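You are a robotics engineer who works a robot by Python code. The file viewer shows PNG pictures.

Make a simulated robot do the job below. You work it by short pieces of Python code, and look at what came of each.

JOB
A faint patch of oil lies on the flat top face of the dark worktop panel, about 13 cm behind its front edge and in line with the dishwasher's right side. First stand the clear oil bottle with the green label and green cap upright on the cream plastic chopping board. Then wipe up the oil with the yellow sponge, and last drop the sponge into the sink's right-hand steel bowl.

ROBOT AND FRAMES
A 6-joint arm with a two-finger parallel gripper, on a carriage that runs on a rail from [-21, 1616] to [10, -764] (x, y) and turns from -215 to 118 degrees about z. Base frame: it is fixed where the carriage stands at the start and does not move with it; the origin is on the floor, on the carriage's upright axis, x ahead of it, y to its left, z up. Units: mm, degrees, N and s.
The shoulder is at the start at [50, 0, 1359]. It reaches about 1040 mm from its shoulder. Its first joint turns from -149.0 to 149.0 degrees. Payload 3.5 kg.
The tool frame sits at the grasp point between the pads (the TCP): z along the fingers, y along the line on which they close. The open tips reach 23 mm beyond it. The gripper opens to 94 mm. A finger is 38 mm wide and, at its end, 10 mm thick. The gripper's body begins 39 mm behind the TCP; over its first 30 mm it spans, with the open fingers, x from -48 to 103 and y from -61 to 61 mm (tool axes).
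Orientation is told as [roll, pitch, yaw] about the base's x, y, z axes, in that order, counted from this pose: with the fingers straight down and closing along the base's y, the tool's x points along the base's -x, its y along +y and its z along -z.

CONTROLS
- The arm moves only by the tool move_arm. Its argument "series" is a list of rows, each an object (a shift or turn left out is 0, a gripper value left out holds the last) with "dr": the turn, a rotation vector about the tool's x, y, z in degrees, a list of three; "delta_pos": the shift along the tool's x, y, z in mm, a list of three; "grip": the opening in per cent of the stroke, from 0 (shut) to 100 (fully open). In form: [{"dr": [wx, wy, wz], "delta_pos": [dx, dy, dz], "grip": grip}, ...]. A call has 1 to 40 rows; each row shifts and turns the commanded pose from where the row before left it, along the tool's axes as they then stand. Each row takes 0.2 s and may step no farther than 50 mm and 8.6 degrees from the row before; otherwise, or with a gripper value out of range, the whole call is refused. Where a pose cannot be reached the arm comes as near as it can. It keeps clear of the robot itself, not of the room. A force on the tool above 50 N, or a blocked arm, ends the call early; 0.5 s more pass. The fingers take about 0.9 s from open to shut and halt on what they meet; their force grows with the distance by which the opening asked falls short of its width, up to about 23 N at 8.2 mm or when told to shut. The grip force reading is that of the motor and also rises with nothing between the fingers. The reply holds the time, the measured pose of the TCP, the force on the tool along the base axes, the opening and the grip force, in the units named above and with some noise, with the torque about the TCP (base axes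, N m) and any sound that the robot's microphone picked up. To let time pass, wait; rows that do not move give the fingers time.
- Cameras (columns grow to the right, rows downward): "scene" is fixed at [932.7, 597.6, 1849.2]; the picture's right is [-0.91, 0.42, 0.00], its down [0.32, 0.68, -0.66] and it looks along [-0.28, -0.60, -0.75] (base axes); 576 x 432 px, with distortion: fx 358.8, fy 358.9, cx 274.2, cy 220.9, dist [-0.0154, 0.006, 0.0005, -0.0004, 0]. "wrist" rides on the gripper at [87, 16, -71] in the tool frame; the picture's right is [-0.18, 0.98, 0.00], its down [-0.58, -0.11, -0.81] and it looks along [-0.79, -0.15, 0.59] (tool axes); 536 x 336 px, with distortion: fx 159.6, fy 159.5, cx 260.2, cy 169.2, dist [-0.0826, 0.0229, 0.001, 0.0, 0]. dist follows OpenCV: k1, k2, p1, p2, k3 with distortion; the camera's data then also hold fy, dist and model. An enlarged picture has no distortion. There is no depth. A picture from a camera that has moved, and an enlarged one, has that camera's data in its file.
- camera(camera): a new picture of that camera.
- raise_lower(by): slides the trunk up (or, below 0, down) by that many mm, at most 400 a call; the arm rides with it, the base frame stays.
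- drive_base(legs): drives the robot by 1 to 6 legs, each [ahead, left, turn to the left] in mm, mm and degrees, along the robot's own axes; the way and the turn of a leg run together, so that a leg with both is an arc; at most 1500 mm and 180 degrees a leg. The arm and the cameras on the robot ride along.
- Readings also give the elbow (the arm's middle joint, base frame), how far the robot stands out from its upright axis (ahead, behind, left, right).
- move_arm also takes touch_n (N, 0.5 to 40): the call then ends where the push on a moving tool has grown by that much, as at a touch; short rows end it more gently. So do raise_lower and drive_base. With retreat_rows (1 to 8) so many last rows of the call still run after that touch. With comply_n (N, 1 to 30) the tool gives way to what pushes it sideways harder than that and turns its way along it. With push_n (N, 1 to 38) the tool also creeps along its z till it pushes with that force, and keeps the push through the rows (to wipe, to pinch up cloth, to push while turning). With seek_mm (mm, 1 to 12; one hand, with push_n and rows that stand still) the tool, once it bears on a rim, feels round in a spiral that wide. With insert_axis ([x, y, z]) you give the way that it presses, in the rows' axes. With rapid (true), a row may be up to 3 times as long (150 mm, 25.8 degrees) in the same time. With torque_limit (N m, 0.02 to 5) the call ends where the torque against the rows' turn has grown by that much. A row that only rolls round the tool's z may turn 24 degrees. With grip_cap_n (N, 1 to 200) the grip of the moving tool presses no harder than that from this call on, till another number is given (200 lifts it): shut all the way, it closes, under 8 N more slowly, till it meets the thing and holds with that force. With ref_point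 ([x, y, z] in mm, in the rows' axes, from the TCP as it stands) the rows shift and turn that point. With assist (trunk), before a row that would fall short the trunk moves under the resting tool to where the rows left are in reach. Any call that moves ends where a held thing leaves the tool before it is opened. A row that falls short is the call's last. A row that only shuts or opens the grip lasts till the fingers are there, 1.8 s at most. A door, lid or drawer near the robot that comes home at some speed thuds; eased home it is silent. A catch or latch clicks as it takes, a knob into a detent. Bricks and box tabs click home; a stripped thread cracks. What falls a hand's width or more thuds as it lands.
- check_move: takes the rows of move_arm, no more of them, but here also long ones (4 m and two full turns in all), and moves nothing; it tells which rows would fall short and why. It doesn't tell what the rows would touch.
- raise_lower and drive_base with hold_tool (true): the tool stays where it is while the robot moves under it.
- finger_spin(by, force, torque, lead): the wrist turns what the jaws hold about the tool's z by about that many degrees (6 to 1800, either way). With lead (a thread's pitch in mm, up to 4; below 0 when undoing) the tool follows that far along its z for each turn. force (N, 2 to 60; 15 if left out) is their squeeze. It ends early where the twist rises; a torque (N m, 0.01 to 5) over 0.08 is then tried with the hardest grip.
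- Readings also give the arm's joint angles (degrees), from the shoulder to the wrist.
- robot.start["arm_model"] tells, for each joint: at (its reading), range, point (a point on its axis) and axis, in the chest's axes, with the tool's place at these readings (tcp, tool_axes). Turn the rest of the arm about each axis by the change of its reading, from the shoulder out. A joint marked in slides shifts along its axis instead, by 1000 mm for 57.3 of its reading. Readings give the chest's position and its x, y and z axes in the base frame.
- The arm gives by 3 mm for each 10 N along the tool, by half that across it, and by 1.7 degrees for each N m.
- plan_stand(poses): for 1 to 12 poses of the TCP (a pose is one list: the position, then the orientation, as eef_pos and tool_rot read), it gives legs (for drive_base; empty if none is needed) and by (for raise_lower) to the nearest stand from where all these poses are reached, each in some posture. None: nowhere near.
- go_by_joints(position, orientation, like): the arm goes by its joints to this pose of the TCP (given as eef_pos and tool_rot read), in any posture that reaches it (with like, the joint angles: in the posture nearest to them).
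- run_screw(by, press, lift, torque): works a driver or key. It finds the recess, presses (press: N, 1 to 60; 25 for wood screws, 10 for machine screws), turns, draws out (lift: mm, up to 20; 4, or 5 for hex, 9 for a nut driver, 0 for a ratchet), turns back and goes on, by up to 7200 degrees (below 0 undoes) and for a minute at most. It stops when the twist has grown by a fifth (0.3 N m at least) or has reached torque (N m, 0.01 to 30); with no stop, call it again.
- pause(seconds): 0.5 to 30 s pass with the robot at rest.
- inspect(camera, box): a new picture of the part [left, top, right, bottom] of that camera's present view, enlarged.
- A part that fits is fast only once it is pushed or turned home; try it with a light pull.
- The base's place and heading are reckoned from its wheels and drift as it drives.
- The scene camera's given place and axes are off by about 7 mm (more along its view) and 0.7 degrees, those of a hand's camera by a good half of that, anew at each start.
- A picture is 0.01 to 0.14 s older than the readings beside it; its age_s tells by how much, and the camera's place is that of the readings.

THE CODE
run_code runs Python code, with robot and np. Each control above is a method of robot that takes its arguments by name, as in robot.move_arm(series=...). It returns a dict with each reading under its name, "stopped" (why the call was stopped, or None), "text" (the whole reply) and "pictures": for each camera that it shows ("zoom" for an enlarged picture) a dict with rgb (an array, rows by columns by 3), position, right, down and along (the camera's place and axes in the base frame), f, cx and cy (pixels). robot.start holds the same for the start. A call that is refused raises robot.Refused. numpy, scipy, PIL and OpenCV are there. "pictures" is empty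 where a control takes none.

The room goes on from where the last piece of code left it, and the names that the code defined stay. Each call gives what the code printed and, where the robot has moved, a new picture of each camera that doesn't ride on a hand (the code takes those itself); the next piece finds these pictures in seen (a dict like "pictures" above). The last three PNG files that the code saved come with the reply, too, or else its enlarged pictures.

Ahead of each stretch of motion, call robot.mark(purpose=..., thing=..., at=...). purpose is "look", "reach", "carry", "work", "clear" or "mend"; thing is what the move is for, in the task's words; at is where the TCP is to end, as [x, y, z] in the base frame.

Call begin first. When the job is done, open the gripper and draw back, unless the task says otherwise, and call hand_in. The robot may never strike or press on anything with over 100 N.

Request:
begin()

```text
The code runs in /workdir/runs/start0.
clock: 0.0
eef_pos: [129.7, -540.1, 1187.4]
tool_rot: [0.1, 0.0, 0.0]
wrist_force: [-0.1, -0.9, 0.1]
wrist_torque: [0.01, 0.01, -0.01]
opening: 93.7
grasp_force: 0.0
joint angles: [81.5, 0.0, 4.2, 4.2, 0.0, -90.0, -81.5]
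elbow: [115.4, -439.7, 1357.3]
trunk travel left (down, up): [-884.0, 86.0]
robot x, y, heading: [-4.8, -1.1, 0.1]
stands out: [219.0, 287.0, 1827.0, 976.0]
chest position: [-0.0, 0.1, 1359.1]
chest axes: [[1.0, 0.0, 0.0], [0.0, 1.0, 0.0], [0.0, 0.0, 1.0]]
at 0 s; pictures: scene
```

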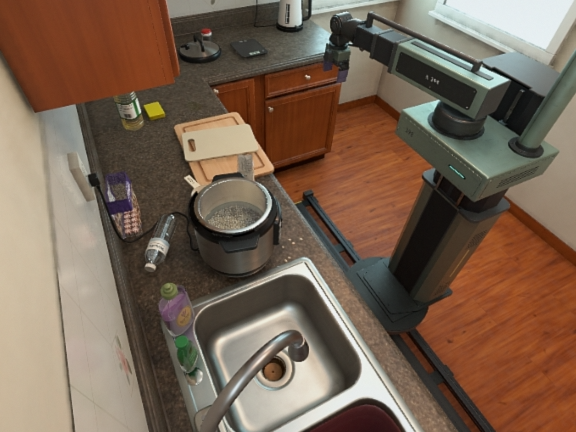

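```python
print(robot.start.keys())
for k,v in robot.start.items():
    if k!='pictures': print(k, v)
for k,v in robot.start['pictures'].items():
    print(k,{a:b for a,b in v.items() if a!='rgb'})
from PIL import Image
r=robot.inspect(camera='scene',box=[80,50,280,200])
print(r['text'])
print({a:b for a,b in r['pictures']['zoom'].items() if a!='rgb'}, r['pictures']['zoom']['rgb'].shape)
Image.fromarray(r['pictures']['zoom']['rgb']).save('a.png')
r=robot.camera(camera='wrist')
w=r['pictures']['wrist']
print({a:b for a,b in w.items() if a!='rgb'})
Image.fromarray(w['rgb']).resize((1072,672),Image.LANCZOS).save('b.png')
Image.fromarray(robot.start['pictures']['scene']['rgb']).resize((1152,864),Image.LANCZOS).save('c.png')
```

```text
dict_keys(['stopped', 'text', 'clock', 'eef_pos', 'tool_rot', 'wrist_force', 'wrist_torque', 'opening', 'grasp_force', 'joint angles', 'elbow', 'trunk travel left (down, up)', 'robot x, y, heading', 'stands out', 'chest position', 'chest axes', 'pictures', 'arm_model'])
stopped None
text clock: 0.0
eef_pos: [129.7, -540.1, 1187.4]
tool_rot: [0.1, 0.0, 0.0]
wrist_force: [-0.1, -0.9, 0.1]
wrist_torque: [0.01, 0.01, -0.01]
opening: 93.7
grasp_force: 0.0
joint angles: [81.5, 0.0, 4.2, 4.2, 0.0, -90.0, -81.5]
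elbow: [115.4, -439.7, 1357.3]
trunk travel left (down, up): [-884.0, 86.0]
robot x, y, heading: [-4.8, -1.1, 0.1]
stands out: [219.0, 287.0, 1827.0, 976.0]
chest position: [-0.0, 0.1, 1359.1]
chest axes: [[1.0, 0.0, 0.0], [0.0, 1.0, 0.0], [0.0, 0.0, 1.0]]
clock 0.0
eef_pos [129.7, -540.1, 1187.4]
tool_rot [0.1, 0.0, 0.0]
wrist_force [-0.1, -0.9, 0.1]
wrist_torque [0.01, 0.01, -0.01]
opening 93.7
grasp_force 0.0
joint angles [81.5, 0.0, 4.2, 4.2, 0.0, -90.0, -81.5]
elbow [115.4, -439.7, 1357.3]
trunk travel left (down, up) [-884.0, 86.0]
robot x, y, heading [-4.8, -1.1, 0.1]
stands out [219.0, 287.0, 1827.0, 976.0]
chest position [-0.0, 0.1, 1359.1]
chest axes [[1.0, 0.0, 0.0], [0.0, 1.0, 0.0], [0.0, 0.0, 1.0]]
arm_model {'at': [81.5, 0.0, 4.15, 4.15, 0.0, -90.0, -81.5], 'range': [[-147.0, 147.0], [0.0, 0.0], [0.0, 14.0], [0.0, 14.0], [-164.0, 164.0], [-115.0, 115.0], [-172.0, 172.0]], 'point': [[50.0, 0.0, -110.0], [50.0, 0.0, 0.0], [102.1, -348.6, 0.0], [115.8, -440.0, 0.0], [115.8, -440.0, 0.0], [130.5, -538.9, 0.0], [130.5, -538.9, -65.0]], 'axis': [[0.0, 0.0, -1.0], [0.0, 0.0, 0.0], [0.1478, -0.989, 0.0], [0.1478, -0.989, 0.0], [0.1478, -0.989, 0.0], [-0.989, -0.1478, 0.0], [-0.0001, 0.0, -1.0]], 'slides': [False, False, True, True, False, False, False], 'tcp': [130.5, -538.9, -172.0], 'tool_axes': [[-1.0, 0.0, 0.0001], [0.0, 1.0, 0.0], [-0.0001, 0.0, -1.0]]}
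scene {'position': array([ 932.7,  597.6, 1849.2]), 'right': array([-0.9056,  0.4242,  0.    ]), 'down': array([ 0.3169,  0.6764, -0.6649]), 'along': array([-0.2821, -0.6021, -0.7469]), 'f': 358.8, 'cx': 274.2, 'cy': 220.9, 'fy': 358.9, 'dist': array([-0.0154,  0.006 ,  0.0005, -0.0004,  0.    ]), 'model': 'radial', 'age_s': 0.082}
wrist {'position': array([  43.9, -521.9, 1258. ]), 'right': array([ 1.849e-01,  9.827e-01, -5.000e-04]), 'down': array([ 0.5821, -0.1092,  0.8057]), 'along': array([ 0.7918, -0.1492, -0.5924]), 'f': 159.6, 'cx': 260.2, 'cy': 169.2, 'fy': 159.5, 'dist': array([-0.0826,  0.0229,  0.001 ,  0.    ,  0.    ]), 'model': 'radial', 'age_s': 0.026}
2.86 times; it has an f, cx and cy of its own
{'position': array([ 932.7,  597.6, 1849.2]), 'right': array([-0.9056,  0.4242,  0.    ]), 'down': array([ 0.3169,  0.6764, -0.6649]), 'along': array([-0.2821, -0.6021, -0.7469]), 'f': 1027.0, 'cx': 559.1, 'cy': 493.7, 'age_s': 0.082} (435, 576, 3)
{'position': array([  43.9, -521.9, 1258. ]), 'right': array([ 1.849e-01,  9.827e-01, -5.000e-04]), 'down': array([ 0.5821, -0.1092,  0.8057]), 'along': array([ 0.7918, -0.1492, -0.5924]), 'f': 159.6, 'cx': 260.2, 'cy': 169.2, 'fy': 159.5, 'dist': array([-0.0826,  0.0229,  0.001 ,  0.    ,  0.    ]), 'model': 'radial', 'age_s': 0.026}
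at 0 s; pictures: a.png, b.png, c.png
```

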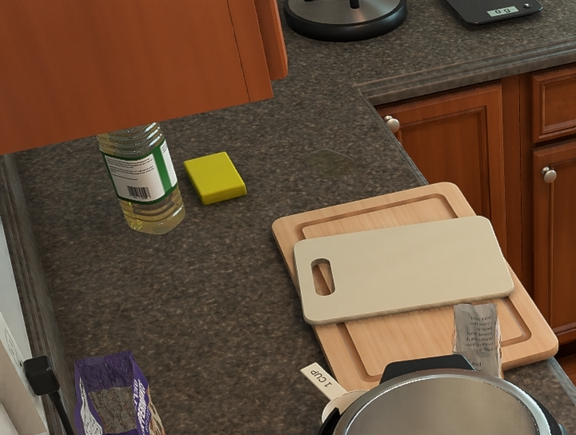

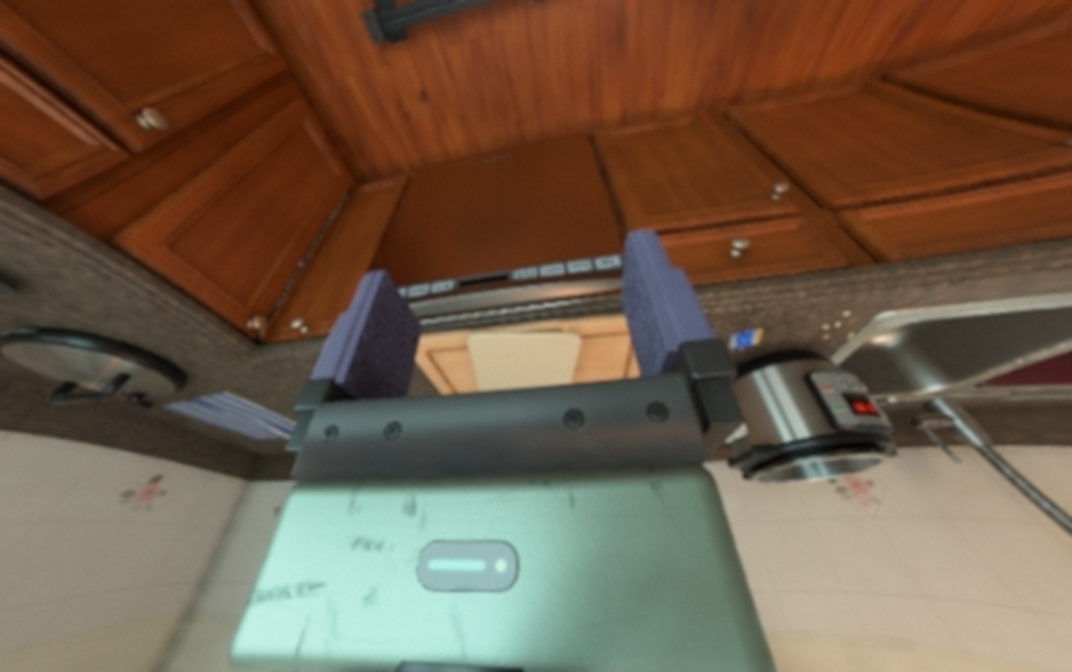

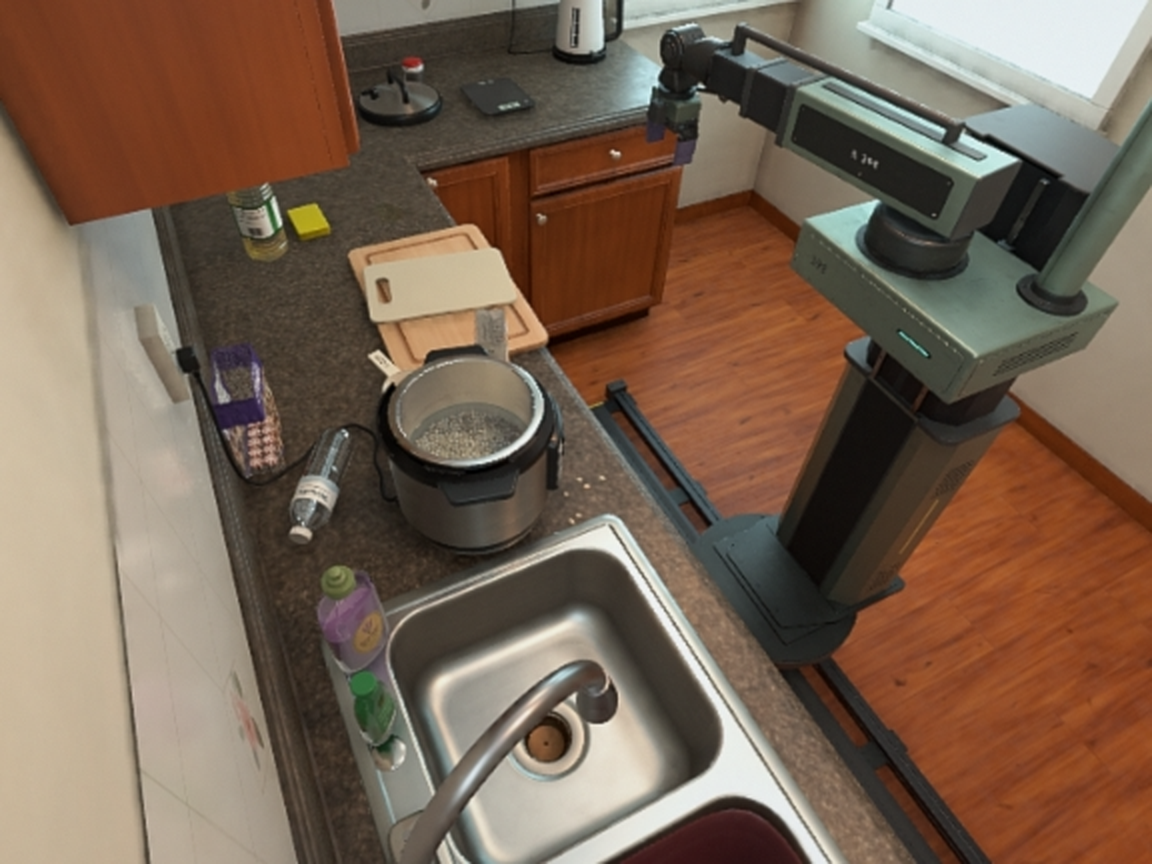

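```python
import cv2
from scipy.spatial.transform import Rotation as Rot
def ray(p,u,v):
    if 'dist' in p and p['dist'] is not None:
        K=np.array([[p['f'],0,p['cx']],[0,p.get('fy',p['f']),p['cy']],[0,0,1.]])
        x,y=cv2.undistortPointsIter(np.array([[[u,v]]],float),K,np.array(p['dist'],float),None,None,(3,100,1e-9))[0,0]
    else:
        x=(u-p['cx'])/p['f'];y=(v-p['cy'])/p['f']
    d=x*np.array(p['right'])+y*np.array(p['down'])+np.array(p['along'])
    return np.array(p['position'],float),d/np.linalg.norm(d)
def onz(p,u,v,z):
    o,d=ray(p,u,v);return o+d*(z-o[2])/d[2]
def proj(p,P):
    q=np.array(P,float)-p['position'];x,y,z=q@p['right'],q@p['down'],q@p['along']
    x/=z;y/=z
    if 'dist' in p:
        k1,k2,p1,p2,k3=p['dist'];r2=x*x+y*y;s=1+k1*r2+k2*r2*r2+k3*r2**3
        x,y=x*s+2*p1*x*y+p2*(r2+2*x*x),y*s+p1*(r2+2*y*y)+2*p2*x*y
    return np.array([p['f']*x+p['cx'],p.get('fy',p['f'])*y+p['cy']])
def tri(*rs):
    A=np.zeros((3,3));b=np.zeros(3)
    for o,d in rs:
        M=np.eye(3)-np.outer(d,d);A+=M;b+=M@o
    P=np.linalg.solve(A,b)
    return P,[float(np.linalg.norm(np.cross(P-o,d))) for o,d in rs]
def zoom(cam,box,name=None,scale=2):
    z=robot.inspect(camera=cam,box=box)['pictures']['zoom']
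    if name:
        im=Image.fromarray(z['rgb']);im.resize((int(im.width*scale),int(im.height*scale)),Image.LANCZOS).save(name)
    return z
np.set_printoptions(precision=1,suppress=True)
S0=robot.start['pictures']['scene'];W0=w
z1=zoom('scene',[95,75,191,147],'a.png')
z2=zoom('scene',[150,70,246,142],'b.png')
z3=zoom('wrist',[180,120,340,220],'c.png')
for z in (z1,z2,z3):print(z['rgb'].shape,z['f'],z['cx'],z['cy'])
```

```text
(435, 576, 3) 2135.2 1071.4 874.2
(435, 576, 3) 2142.7 744.5 905.7
(332, 536, 3) 514.5 268.5 163.5
at 0 s; pictures: a.png, b.png, c.png
```

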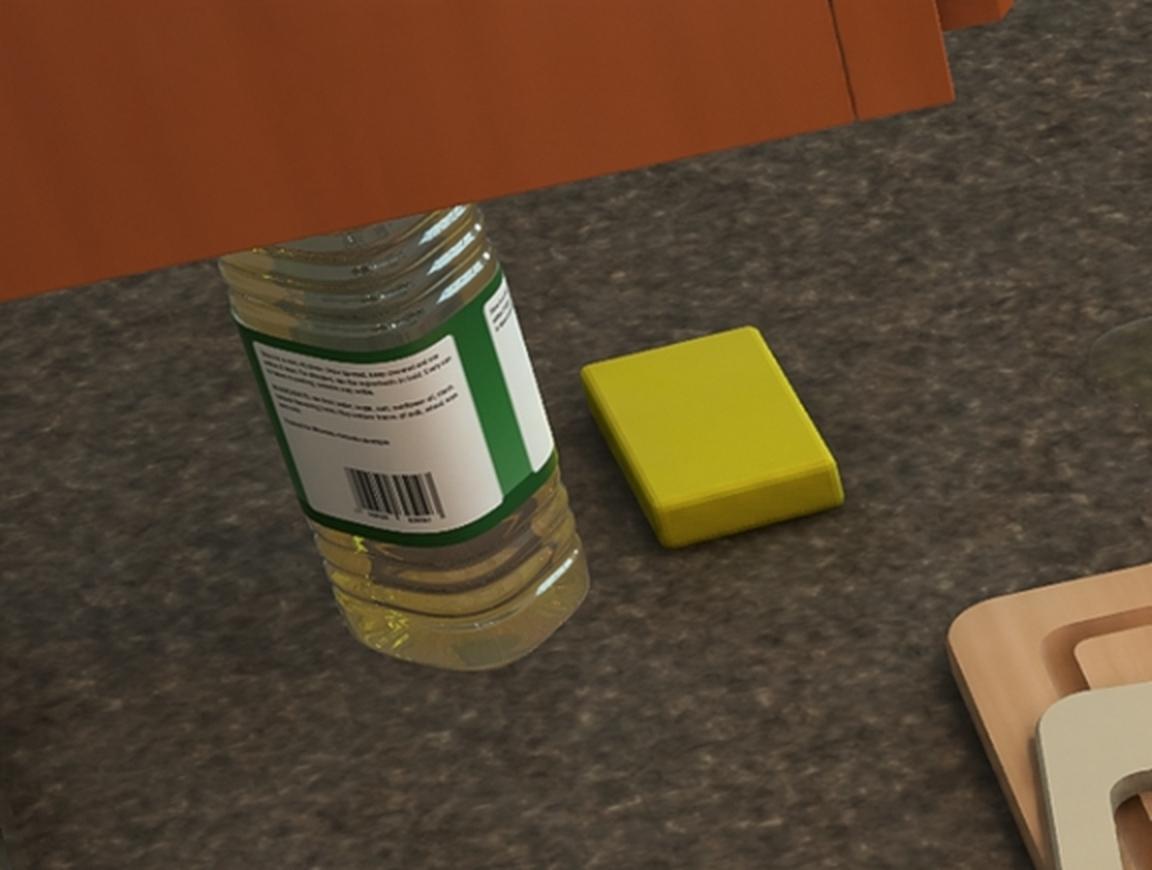

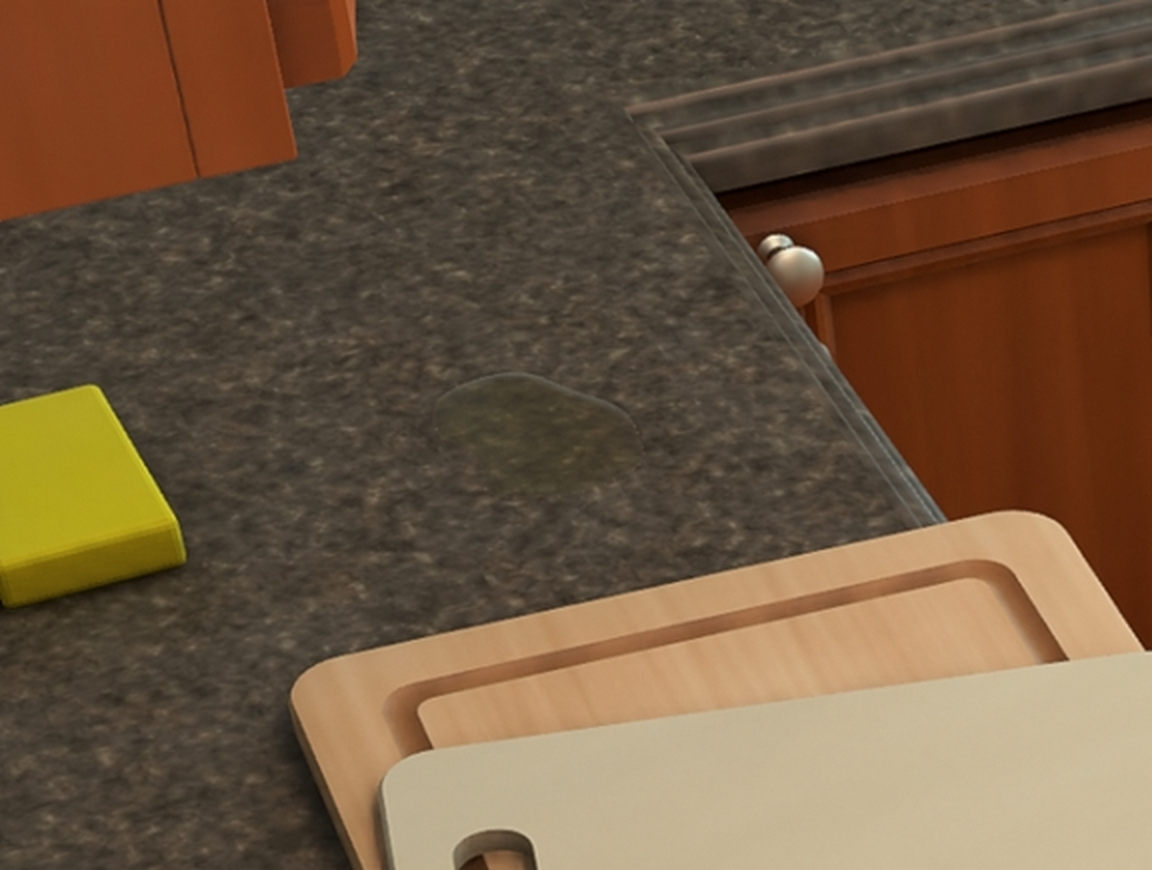

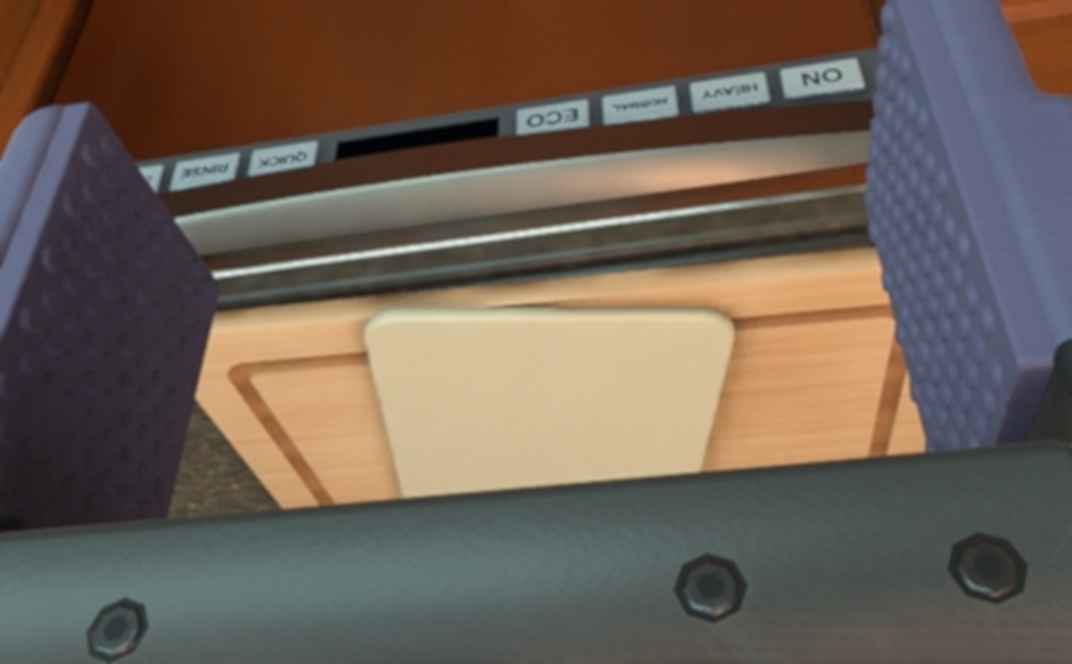

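```python
z4=zoom('scene',[170,105,282,189],'a.png')
z5=zoom('scene',[250,215,346,287],'b.png')
z6=zoom('wrist',[370,130,490,205],'c.png')
for z in (z4,z5,z6):print(z['rgb'].shape,z['f'],z['cx'],z['cy'],z['along'])
```

```text
(435, 576, 3) 1840.8 535.7 597.3 [-0.3 -0.6 -0.7]
(435, 576, 3) 2150.3 145.2 36.8 [-0.3 -0.6 -0.7]
(332, 536, 3) 646.6 -461.7 174.3 [ 0.8 -0.1 -0.6]
at 0 s; pictures: a.png, b.png, c.png
```

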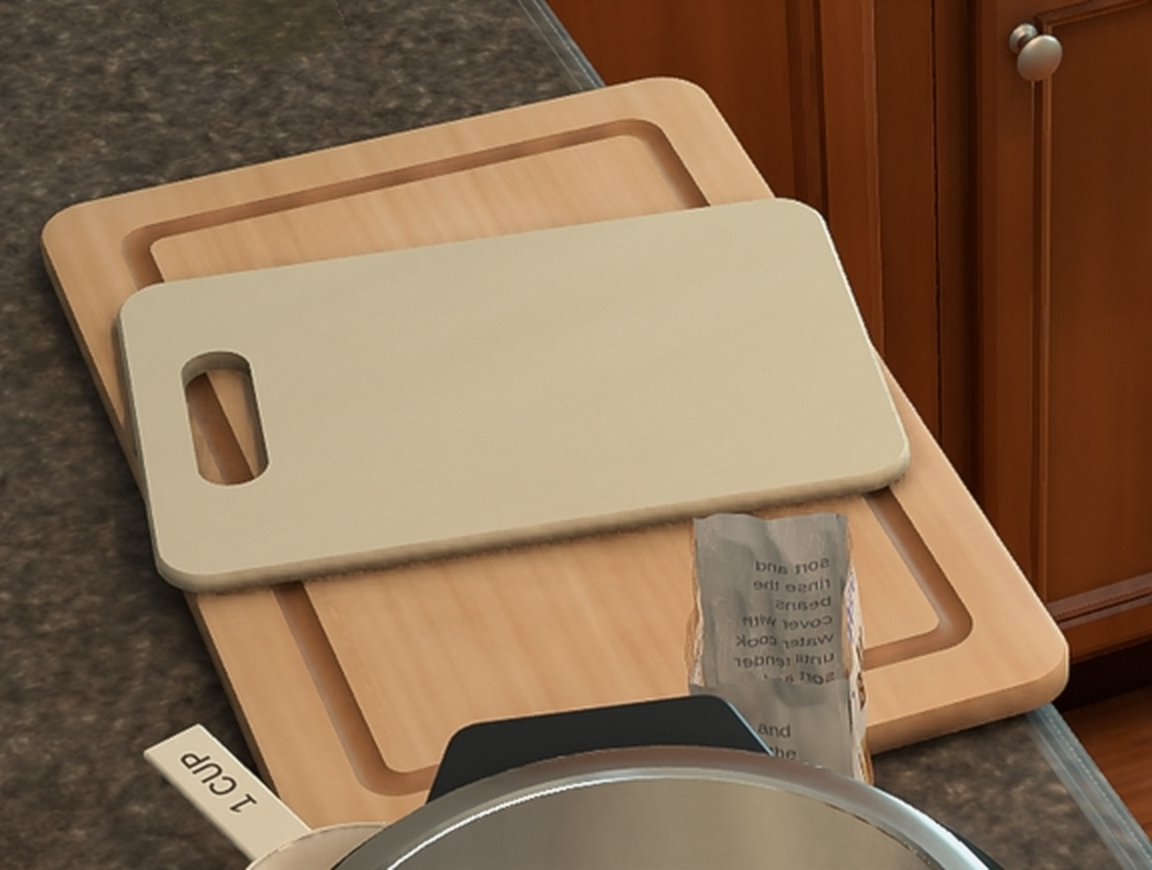

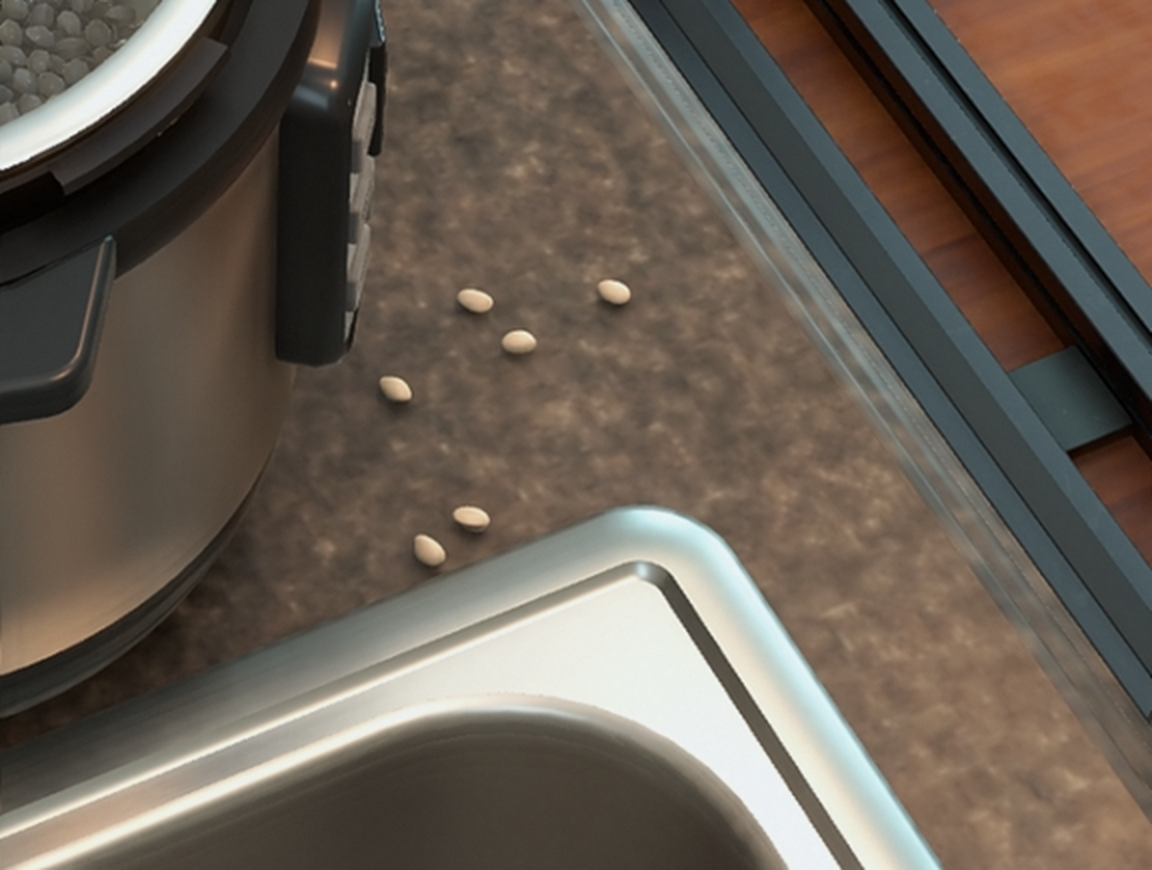

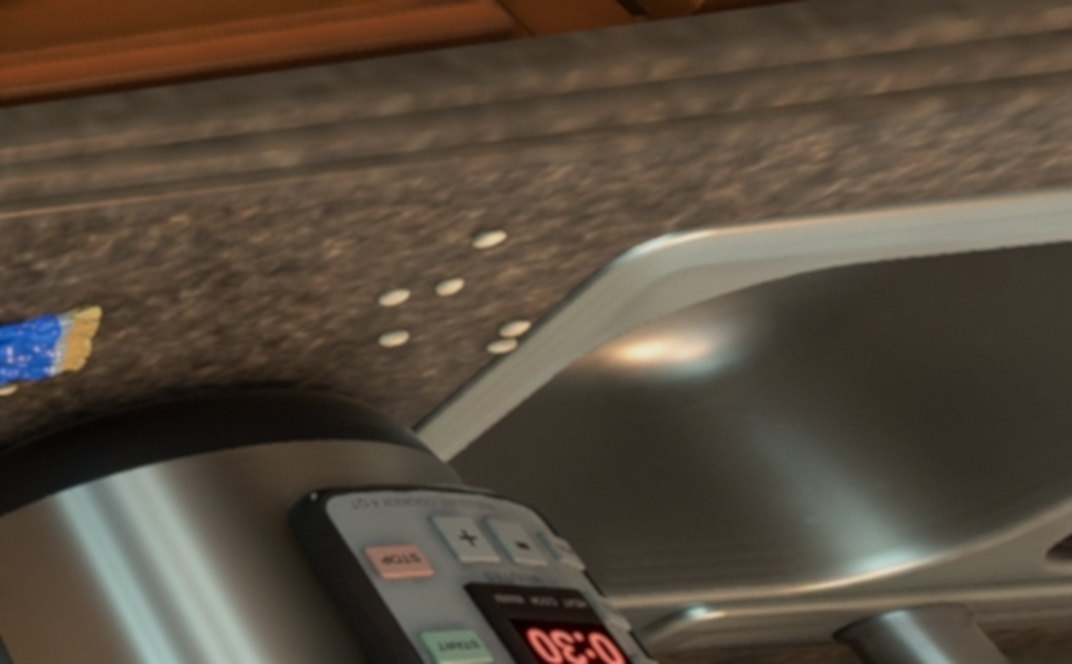

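```python
def R2(p,u,v,s=2): return ray(p,(u+.5)/s-.5,(v+.5)/s-.5)
def Z2(p,u,v,z,s=2): return onz(p,(u+.5)/s-.5,(v+.5)/s-.5,z)
beans=[((614,292),(489,239)),((519,342),(450,287)),((475,300),(394,297)),((395,389),(394,339)),((471,518),(514,328)),((429,550),(502,346))]
for a,b in beans: print(tri(R2(z5,*a),R2(z6,*b)))
print('cream corners',tri(R2(z4,812,205),R2(z3,372,322)),tri(R2(z4,900,468),R2(z3,727,320)))
print('groove',tri(R2(z4,655,123),R2(z3,232,368)))
for H in (900,915):
  print('H',H)
  print('oil',[Z2(z2,*a,H) for a in [(433,415),(510,374),(630,415),(640,455),(545,497),(460,460),(535,435)]])
  print('sponge bottom',[Z2(z1,*a,H) for a in [(665,550),(845,503)]])
  print('sponge top',[Z2(z1,*a,H+28) for a in [(580,367),(755,324),(838,462),(657,507)]])
  print('bottle base',[Z2(z1,*a,H) for a in [(350,630),(480,670),(590,590),(465,595)]])
  print('cream',[Z2(z4,*a,H+28) for a in [(115,290),(812,195),(915,472),(162,582)]])
  print('wood',[Z2(z4,*a,H+18) for a in [(35,212),(690,68),(1080,668)]])
  print('edge',[Z2(z2,*a,H) for a in [(628,110),(925,520)]],[Z2(z5,*a,H) for a in [(580,0),(1140,800)]])
  print('sink',[Z2(S0,*a,H) for a in [(390,620),(610,540),(730,750),(470,860)]])
  print('back',[Z2(S0,*a,H) for a in [(175,220),(330,760)]])
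```

```text
(array([532.5, -41.4, 916.7]), [1.6656864420619542, 1.6656864420619526])
(array([564.4, -36.8, 916.7]), [1.7630280319347127, 1.7630280319348257])
(array([568.5, -55.2, 916.4]), [1.963575601962878, 1.9635756019630115])
(array([602.2, -36.7, 916.4]), [1.9701242615359462, 1.9701242615359833])
(array([602.8,  10.2, 916.1]), [1.706369752053656, 1.7063697520536831])
(array([617.5,  14.6, 915.8]), [1.6904532342212808, 1.6904532342211438])
cream corners (array([ 449.9, -688.9,  944.5]), [5.910604970515663, 5.9106049705158155]) (array([ 485.8, -508.3,  941.5]), [5.796020103797757, 5.796020103797646])
groove (array([ 486.3, -784.3,  938.4]), [7.101354832210436, 7.101354832210434])
H 900
oil [array([  642.4, -1062.4,   900. ]), array([  603.9, -1080.5,   900. ]), array([  567.9, -1027.5,   900. ]), array([ 573.6, -995.7,  900. ]), array([ 618.4, -981.5,  900. ]), array([  642. , -1023.5,   900. ]), array([  608.4, -1029.1,   900. ])]
sponge bottom [array([ 835.2, -993.1,  900. ]), array([ 762.3, -996.2,  900. ])]
sponge top [array([  840.7, -1093.7,   928. ]), array([  768.8, -1096.7,   928. ]), array([ 762.8, -979.4,  928. ]), array([ 834.4, -977.5,  928. ])]
bottle base [array([ 957.8, -989.3,  900. ]), array([ 917.2, -940.7,  900. ]), array([ 867.9, -977.5,  900. ]), array([ 912.9, -994.8,  900. ])]
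cream [array([ 735.9, -789.7,  928. ]), array([ 437.8, -729.5,  928. ]), array([ 475.7, -528. ,  928. ]), array([ 771.9, -589.2,  928. ])]
wood [array([ 750.1, -878. ,  918. ]), array([ 444. , -864.6,  918. ]), array([ 461.9, -399.8,  918. ])]
edge [array([  488.6, -1281.8,   900. ]), array([ 484. , -899.5,  900. ])] [array([ 483. , -157.7,  900. ]), array([482.6, 151. , 900. ])]
sink [array([929.7,  47.3, 900. ]), array([574.4,  60.5, 900. ]), array([587.8, 410.2, 900. ]), array([935.1, 385.4, 900. ])]
back [array([ 1096.6, -1221.7,   900. ]), array([1056.2,  204.4,  900. ])]
H 915
oil [array([  647. , -1036.2,   915. ]), array([  609.1, -1053.9,   915. ]), array([  573.6, -1001.8,   915. ]), array([ 579.3, -970.6,  915. ]), array([ 623.4, -956.5,  915. ]), array([ 646.6, -997.9,  915. ]), array([  613.5, -1003.4,   915. ])]
sponge bottom [array([ 836.7, -967.9,  915. ]), array([ 765., -971.,  915.])]
sponge top [array([  842.2, -1066.2,   943. ]), array([  771.4, -1069.2,   943. ]), array([ 765.6, -953.7,  943. ]), array([ 836. , -951.8,  943. ])]
bottle base [array([ 957.4, -964.3,  915. ]), array([ 917.5, -916.4,  915. ]), array([ 868.9, -952.6,  915. ]), array([ 913.2, -969.6,  915. ])]
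cream [array([ 739.1, -767.1,  943. ]), array([ 445.8, -707.9,  943. ]), array([ 483.1, -509.6,  943. ]), array([ 774.5, -569.9,  943. ])]
wood [array([ 753. , -854.2,  933. ]), array([ 451.8, -841. ,  933. ]), array([ 469.5, -383.7,  933. ])]
edge [array([  495.6, -1252.1,   915. ]), array([ 491. , -875.9,  915. ])] [array([ 490.1, -145.8,  915. ]), array([489.7, 158.1, 915. ])]
sink [array([929.8,  56. , 915. ]), array([580.1,  69. , 915. ]), array([593.3, 413.2, 915. ]), array([935. , 388.8, 915. ])]
back [array([ 1094. , -1192.9,   915. ]), array([1054.3,  210.7,  915. ])]
at 0 s; pictures: none, as the robot has not moved
```

```python
H=913.
def az(p,u,v):
    o,d=R2(p,u,v);return np.degrees(np.arctan2(d[1],d[0])),d
C=S0['position']
for L,Rr in [((222,262),(482,210)),((232,312),(500,265)),((305,510),(558,462)),((335,600),(588,565))]:
    a,da=az(z1,*L);b,db=az(z1,*Rr)
    D=1570
    m=np.radians((a+b)/2)
    print('w',np.radians(abs(a-b))*D,'c',C[:2]+D*np.array([np.cos(m),np.sin(m)]),'z',C[2]+D*da[2]/np.hypot(*da[:2]),C[2]+D*db[2]/np.hypot(*db[:2]))
for z in (1330,1370,1400,1430):
    print(z,Z2(S0,70,224,z),Z2(S0,349,164,z),Z2(S0,358,150,z))
R0=np.diag([-1.,1,-1])
def Rm(rpy): return Rot.from_euler('xyz',rpy,degrees=True).as_matrix()@R0
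def rpy_of(R): return Rot.from_matrix(R@R0.T).as_euler('xyz',degrees=True)
r=robot.check_move(series=[{'delta_pos':[0,0,40]}]*5);print(r['text'])
r=robot.check_move(series=[{'delta_pos':[0,0,-20]}]*5);print(r['text'])
z7=zoom('scene',[310,0,470,120],'a.png')
z8=zoom('wrist',[0,140,160,250],'b.png')
z9=zoom('scene',[160,240,416,432],'c.png')
```

```text
w 91.1834425550985 c [ 910.  -972.2] z 1062.51748745094 1062.062735406328
w 94.13286773568169 c [ 911.2 -972.3] z 1043.6744827496773 1040.381072873221
w 92.73408553071599 c [ 911.6 -972.3] z 962.6291645022103 959.3821133332166
w 92.95175853347483 c [ 912.5 -972.3] z 923.9566562120805 914.5342847867329
1330 [1151.4 -448.2 1330. ] [ 770.6 -448.8 1330. ] [ 747.  -486.3 1330. ]
1370 [1134.6 -367.6 1370. ] [ 783.1 -368.2 1370. ] [ 761.3 -402.8 1370. ]
1400 [1122.  -307.2 1400. ] [ 792.5 -307.7 1400. ] [ 772.  -340.1 1400. ]
1430 [1109.3 -246.8 1430. ] [ 801.8 -247.3 1430. ] [ 782.7 -277.5 1430. ]
would fall short: row 1, 2, 3, 4, 5 (row 1: the arm can't take that pose from this posture; short by 39.0 mm and 0.0 degrees; the last pose is in reach with the trunk moved by -200.0 mm; with assist the robot looks for a place from which the rows are in reach)
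would fall short: row 1, 2, 3, 4, 5 (row 1: the arm can't take that pose from this posture; short by 20.0 mm and 0.0 degrees; no clear posture reaches the last pose from here; with assist the robot looks for a place from which the rows are in reach)
at 0 s; pictures: scene, a.png, b.png, c.png
```

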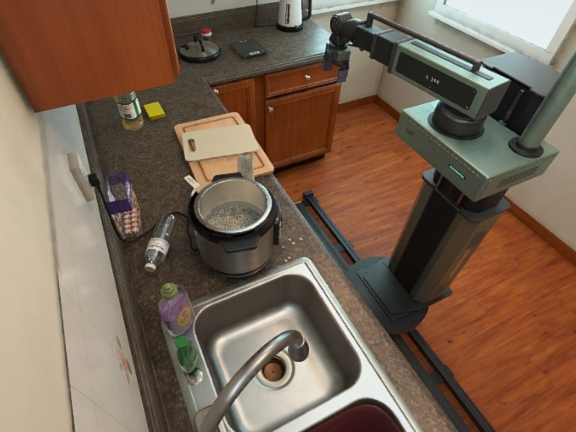

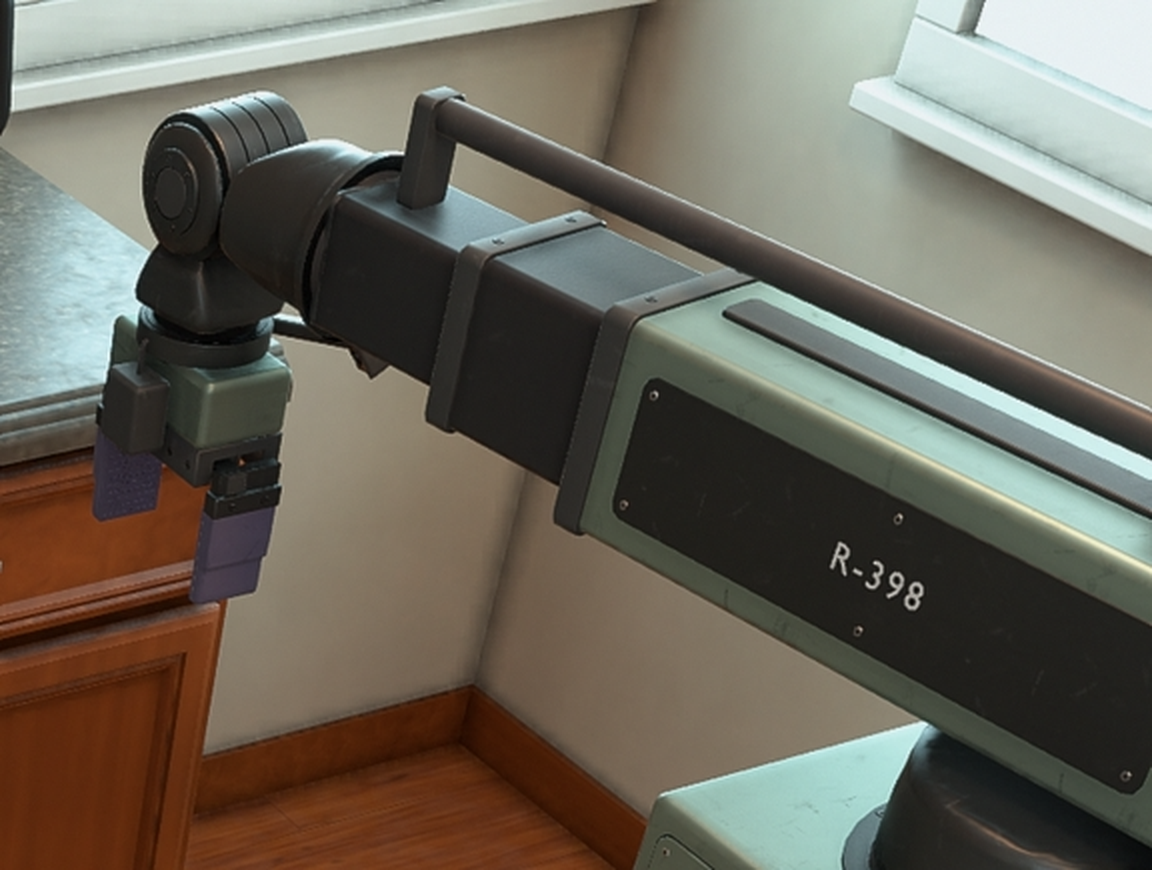

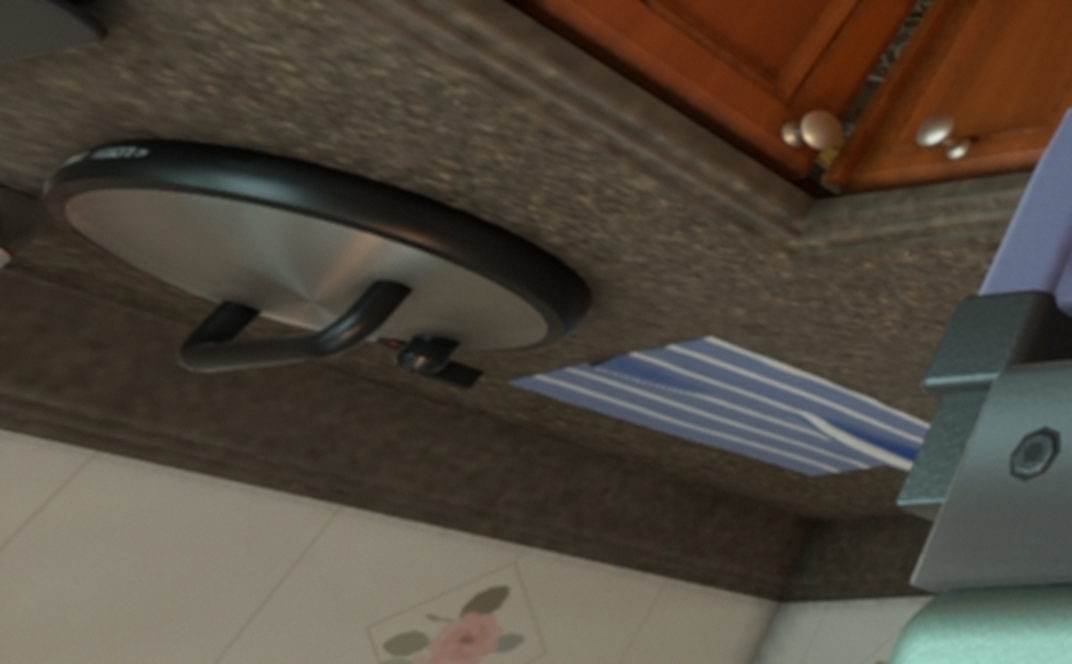

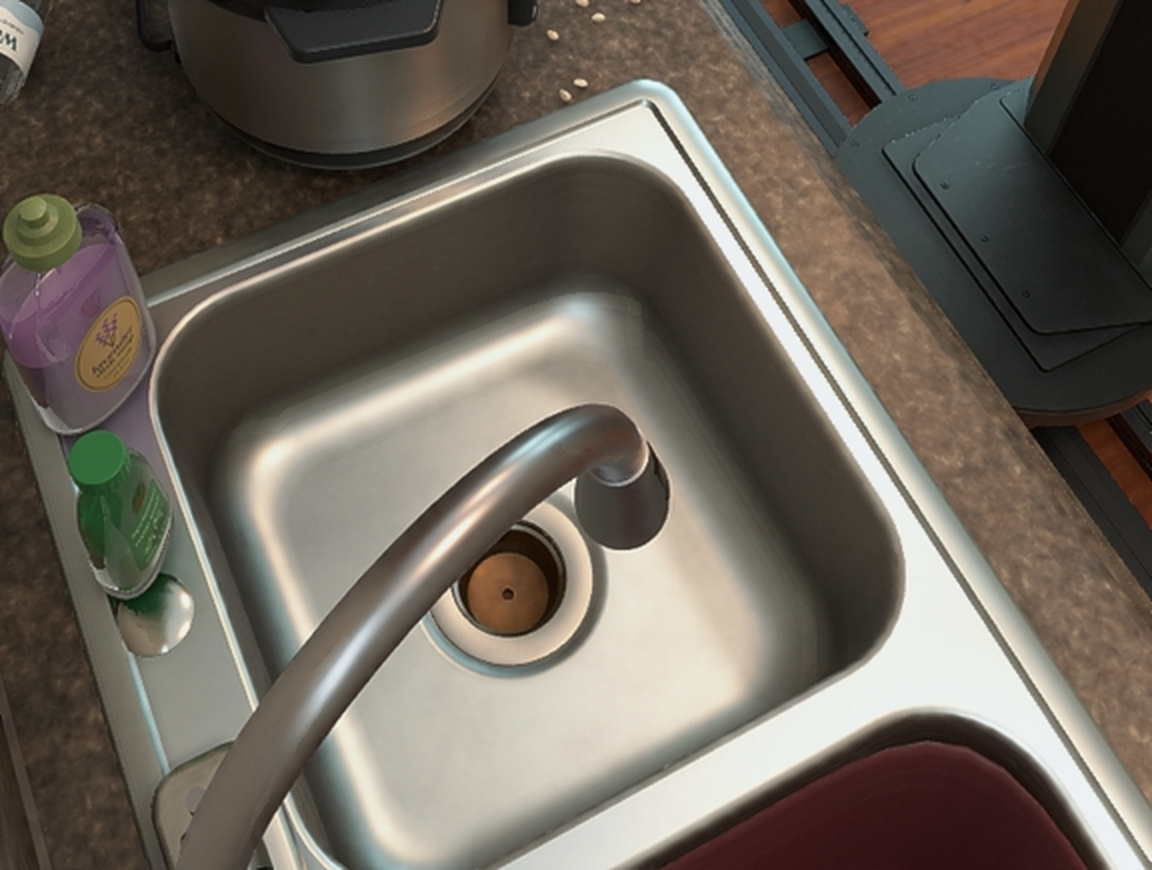

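```python
print('label bottom',[Z2(z1,*a,961)[:2] for a in [(305,510),(340,533),(400,545),(450,547),(490,530),(520,508),(545,483),(558,462)]])
print('cooker top',tri(R2(S0,467,410),R2(W0,825,468)))
LW=172.
last=robot.start
def cur():
    r=robot.camera(camera='scene');return r
def state(r=None):
    r=r or last
    return np.array(r['eef_pos'],float),Rm(r['tool_rot'])
def rows_from(poses,p,R):
    rows=[]
    for q in poses:
        P,Q=q[0],q[1]
        row={'delta_pos':[float(x) for x in R.T@(P-p)],'dr':[float(x) for x in Rot.from_matrix(R.T@Q).as_rotvec(degrees=True)]}
        if len(q)>2 and q[2] is not None: row['grip']=float(q[2])
        rows.append(row);p,R=P,Q
    return rows
def ease(n):
    t=np.arange(1,n+1)/n
    return 0.75*(3*t*t-2*t**3)+0.25*t
def shoulder(r=None):
    r=r or last
    return np.array(r['chest position'],float)+50*np.array(r['chest axes'][0],float)
def polar_path(Wxy,rpy,n,grip=None):
    p,R=state();W=p-LW*R[:,2];S=shoulder()
    a0=np.arctan2(*(W-S)[[1,0]]);r0=np.hypot(*(W-S)[:2])
    d=np.array(Wxy[:2])-S[:2];a1=np.arctan2(d[1],d[0]);r1=np.hypot(*d)
    e0=rpy_of(R);e1=np.array(rpy,float);out=[]
    for s in ease(n):
        a=a0+(a1-a0)*s;rr=r0+(r1-r0)*s;Q=Rm(e0+(e1-e0)*s)
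        Wc=np.array([S[0]+rr*np.cos(a),S[1]+rr*np.sin(a),W[2]])
        out.append((Wc+LW*Q[:,2],Q,grip))
    return rows_from(out,p,R),out[-1][0]
def show(r):
    global last
    last=r
    print({k:r.get(k) for k in ['stopped','clock','eef_pos','tool_rot','wrist_force','wrist_torque','opening','grasp_force','joint angles','chest position']})
    ex=[l for l in r['text'].split('\n') if l.split(':')[0] not in r]
    if ex: print(ex)
a=np.radians(-16.5)
rows,end=polar_path([50+420*np.cos(a),420*np.sin(a)],[0,-55,-16.5],16)
print(end,max(np.linalg.norm(x['delta_pos']) for x in rows),max(np.linalg.norm(x['dr']) for x in rows))
print(robot.check_move(series=rows)['text'])
print(cur().keys())
```

```text
label bottom [array([ 958. , -975.1]), array([ 948.8, -953.6]), array([ 929.9, -936. ]), array([ 913.3, -926.7]), array([ 897.7, -931.9]), array([ 884.7, -942.2]), array([ 872.8, -955.5]), array([ 865.4, -968.1])]
cooker top (array([ 734.5,  -79.1, 1126.1]), [8.783799965983754, 8.78379996598372])
[ 587.8 -159.3 1260.7] 56.62403858283823 4.914765237505294
would fall short: row 11 (row 11: the arm can't take that pose from this posture; short by 12.0 mm and 1.0 degrees; another posture of the arm reaches the last pose; with assist the robot looks for a place from which the rows are in reach)
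dict_keys(['stopped', 'text', 'taken', 'pictures'])
at 0 s; pictures: scene
```

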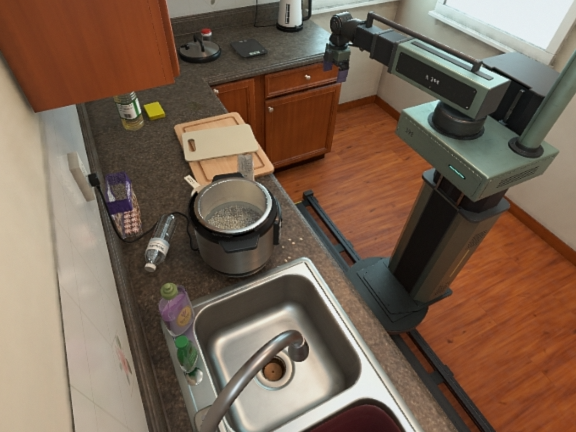

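```python
def fkR(j1,j5,j6,j7,head=0.):
    # arm azimuth = head-j1 ; j5 about arm axis ; j6 pitch ; j7 about tool z
    return (Rot.from_euler('z',head-j1,degrees=True)*Rot.from_euler('x',j5,degrees=True)*Rot.from_euler('y',-(j6+90),degrees=True)*Rot.from_euler('z',-j7,degrees=True)).as_matrix()@R0
def heading(r=None):
    r=r or last
    return float(r['robot x, y, heading'][2])
def jstate():
    p,R=state();W=p-LW*R[:,2];S=shoulder();j=last['joint angles']
    return np.array([-np.degrees(np.arctan2(*(W-S)[[1,0]])),np.hypot(*(W-S)[:2]),j[4],j[5],j[6]]),S,W[2]
def jpose(q,S,z):
    Q=fkR(q[0],q[2],q[3],q[4]);a=np.radians(-q[0])
    return np.array([S[0]+q[1]*np.cos(a),S[1]+q[1]*np.sin(a),z])+LW*Q[:,2],Q
def joint_path(q1,n,grip=None):
    q0,S,z=jstate();p,R=state()
    out=[jpose(q0+(np.array(q1,float)-q0)*s,S,z)+(grip,) for s in ease(n)]
    return rows_from(out,p,R),out
def lim(rows): return round(max(np.linalg.norm(x.get('delta_pos',[0])) for x in rows),1),round(max(np.linalg.norm(x.get('dr',[0])) for x in rows),1)
print(jstate(),fkR(81.5,0,-90,-81.5))
rows,out=joint_path([16.5,430,0,-35,0],20)
print(out[-1][0],rpy_of(out[-1][1]),lim(rows))
print(robot.check_move(series=rows)['text'])
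```

```text
(array([ 81.6, 546.3,   0. , -90. , -81.5]), array([  50. ,    0.1, 1359.1]), np.float64(1359.3997380290855)) [[-1.  0.  0.]
 [ 0.  1.  0.]
 [ 0.  0. -1.]]
[ 597.4 -162.  1260.7] [  0.  -55.  -16.5] (np.float64(44.7), np.float64(4.8))
every row is in reach
at 0 s; pictures: scene
```

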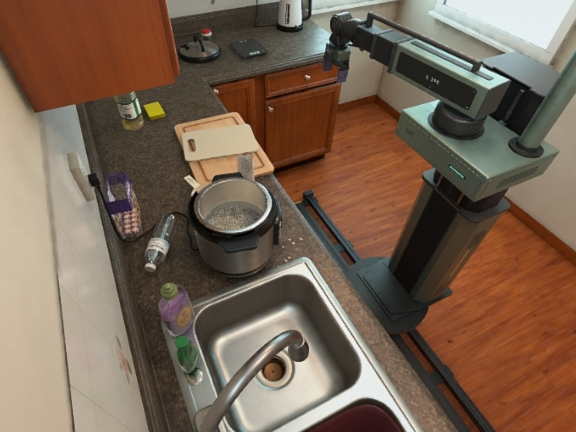

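```python
def pic(cam,name=None,scale=2):
    p=robot.camera(camera=cam)['pictures'][cam]
    if name:
        im=Image.fromarray(p['rgb']);im.resize((im.width*scale,im.height*scale),Image.LANCZOS).save(name)
    return p
robot.mark(purpose='reach',thing='clear oil bottle',at=[597,-162,1261])
show(robot.move_arm(series=rows))
W1=pic('wrist','a.png');S1=pic('scene');st1=last
g1=zoom('scene',[190,70,350,190],'b.png')
```

```text
{'stopped': None, 'clock': 2.1, 'eef_pos': [338.5, -480.1, 1195.9], 'tool_rot': [-15.8, -11.2, -4.5], 'wrist_force': [-0.3, -0.3, 0.7], 'wrist_torque': [0.05, -0.02, 0.01], 'opening': 93.7, 'grasp_force': 0.1, 'joint angles': [58.8, 0.0, 2.9, 2.9, -0.4, -70.7, -52.8], 'chest position': [-0.3, -0.1, 1359.1]}
at 2 s; pictures: scene, a.png, b.png
```

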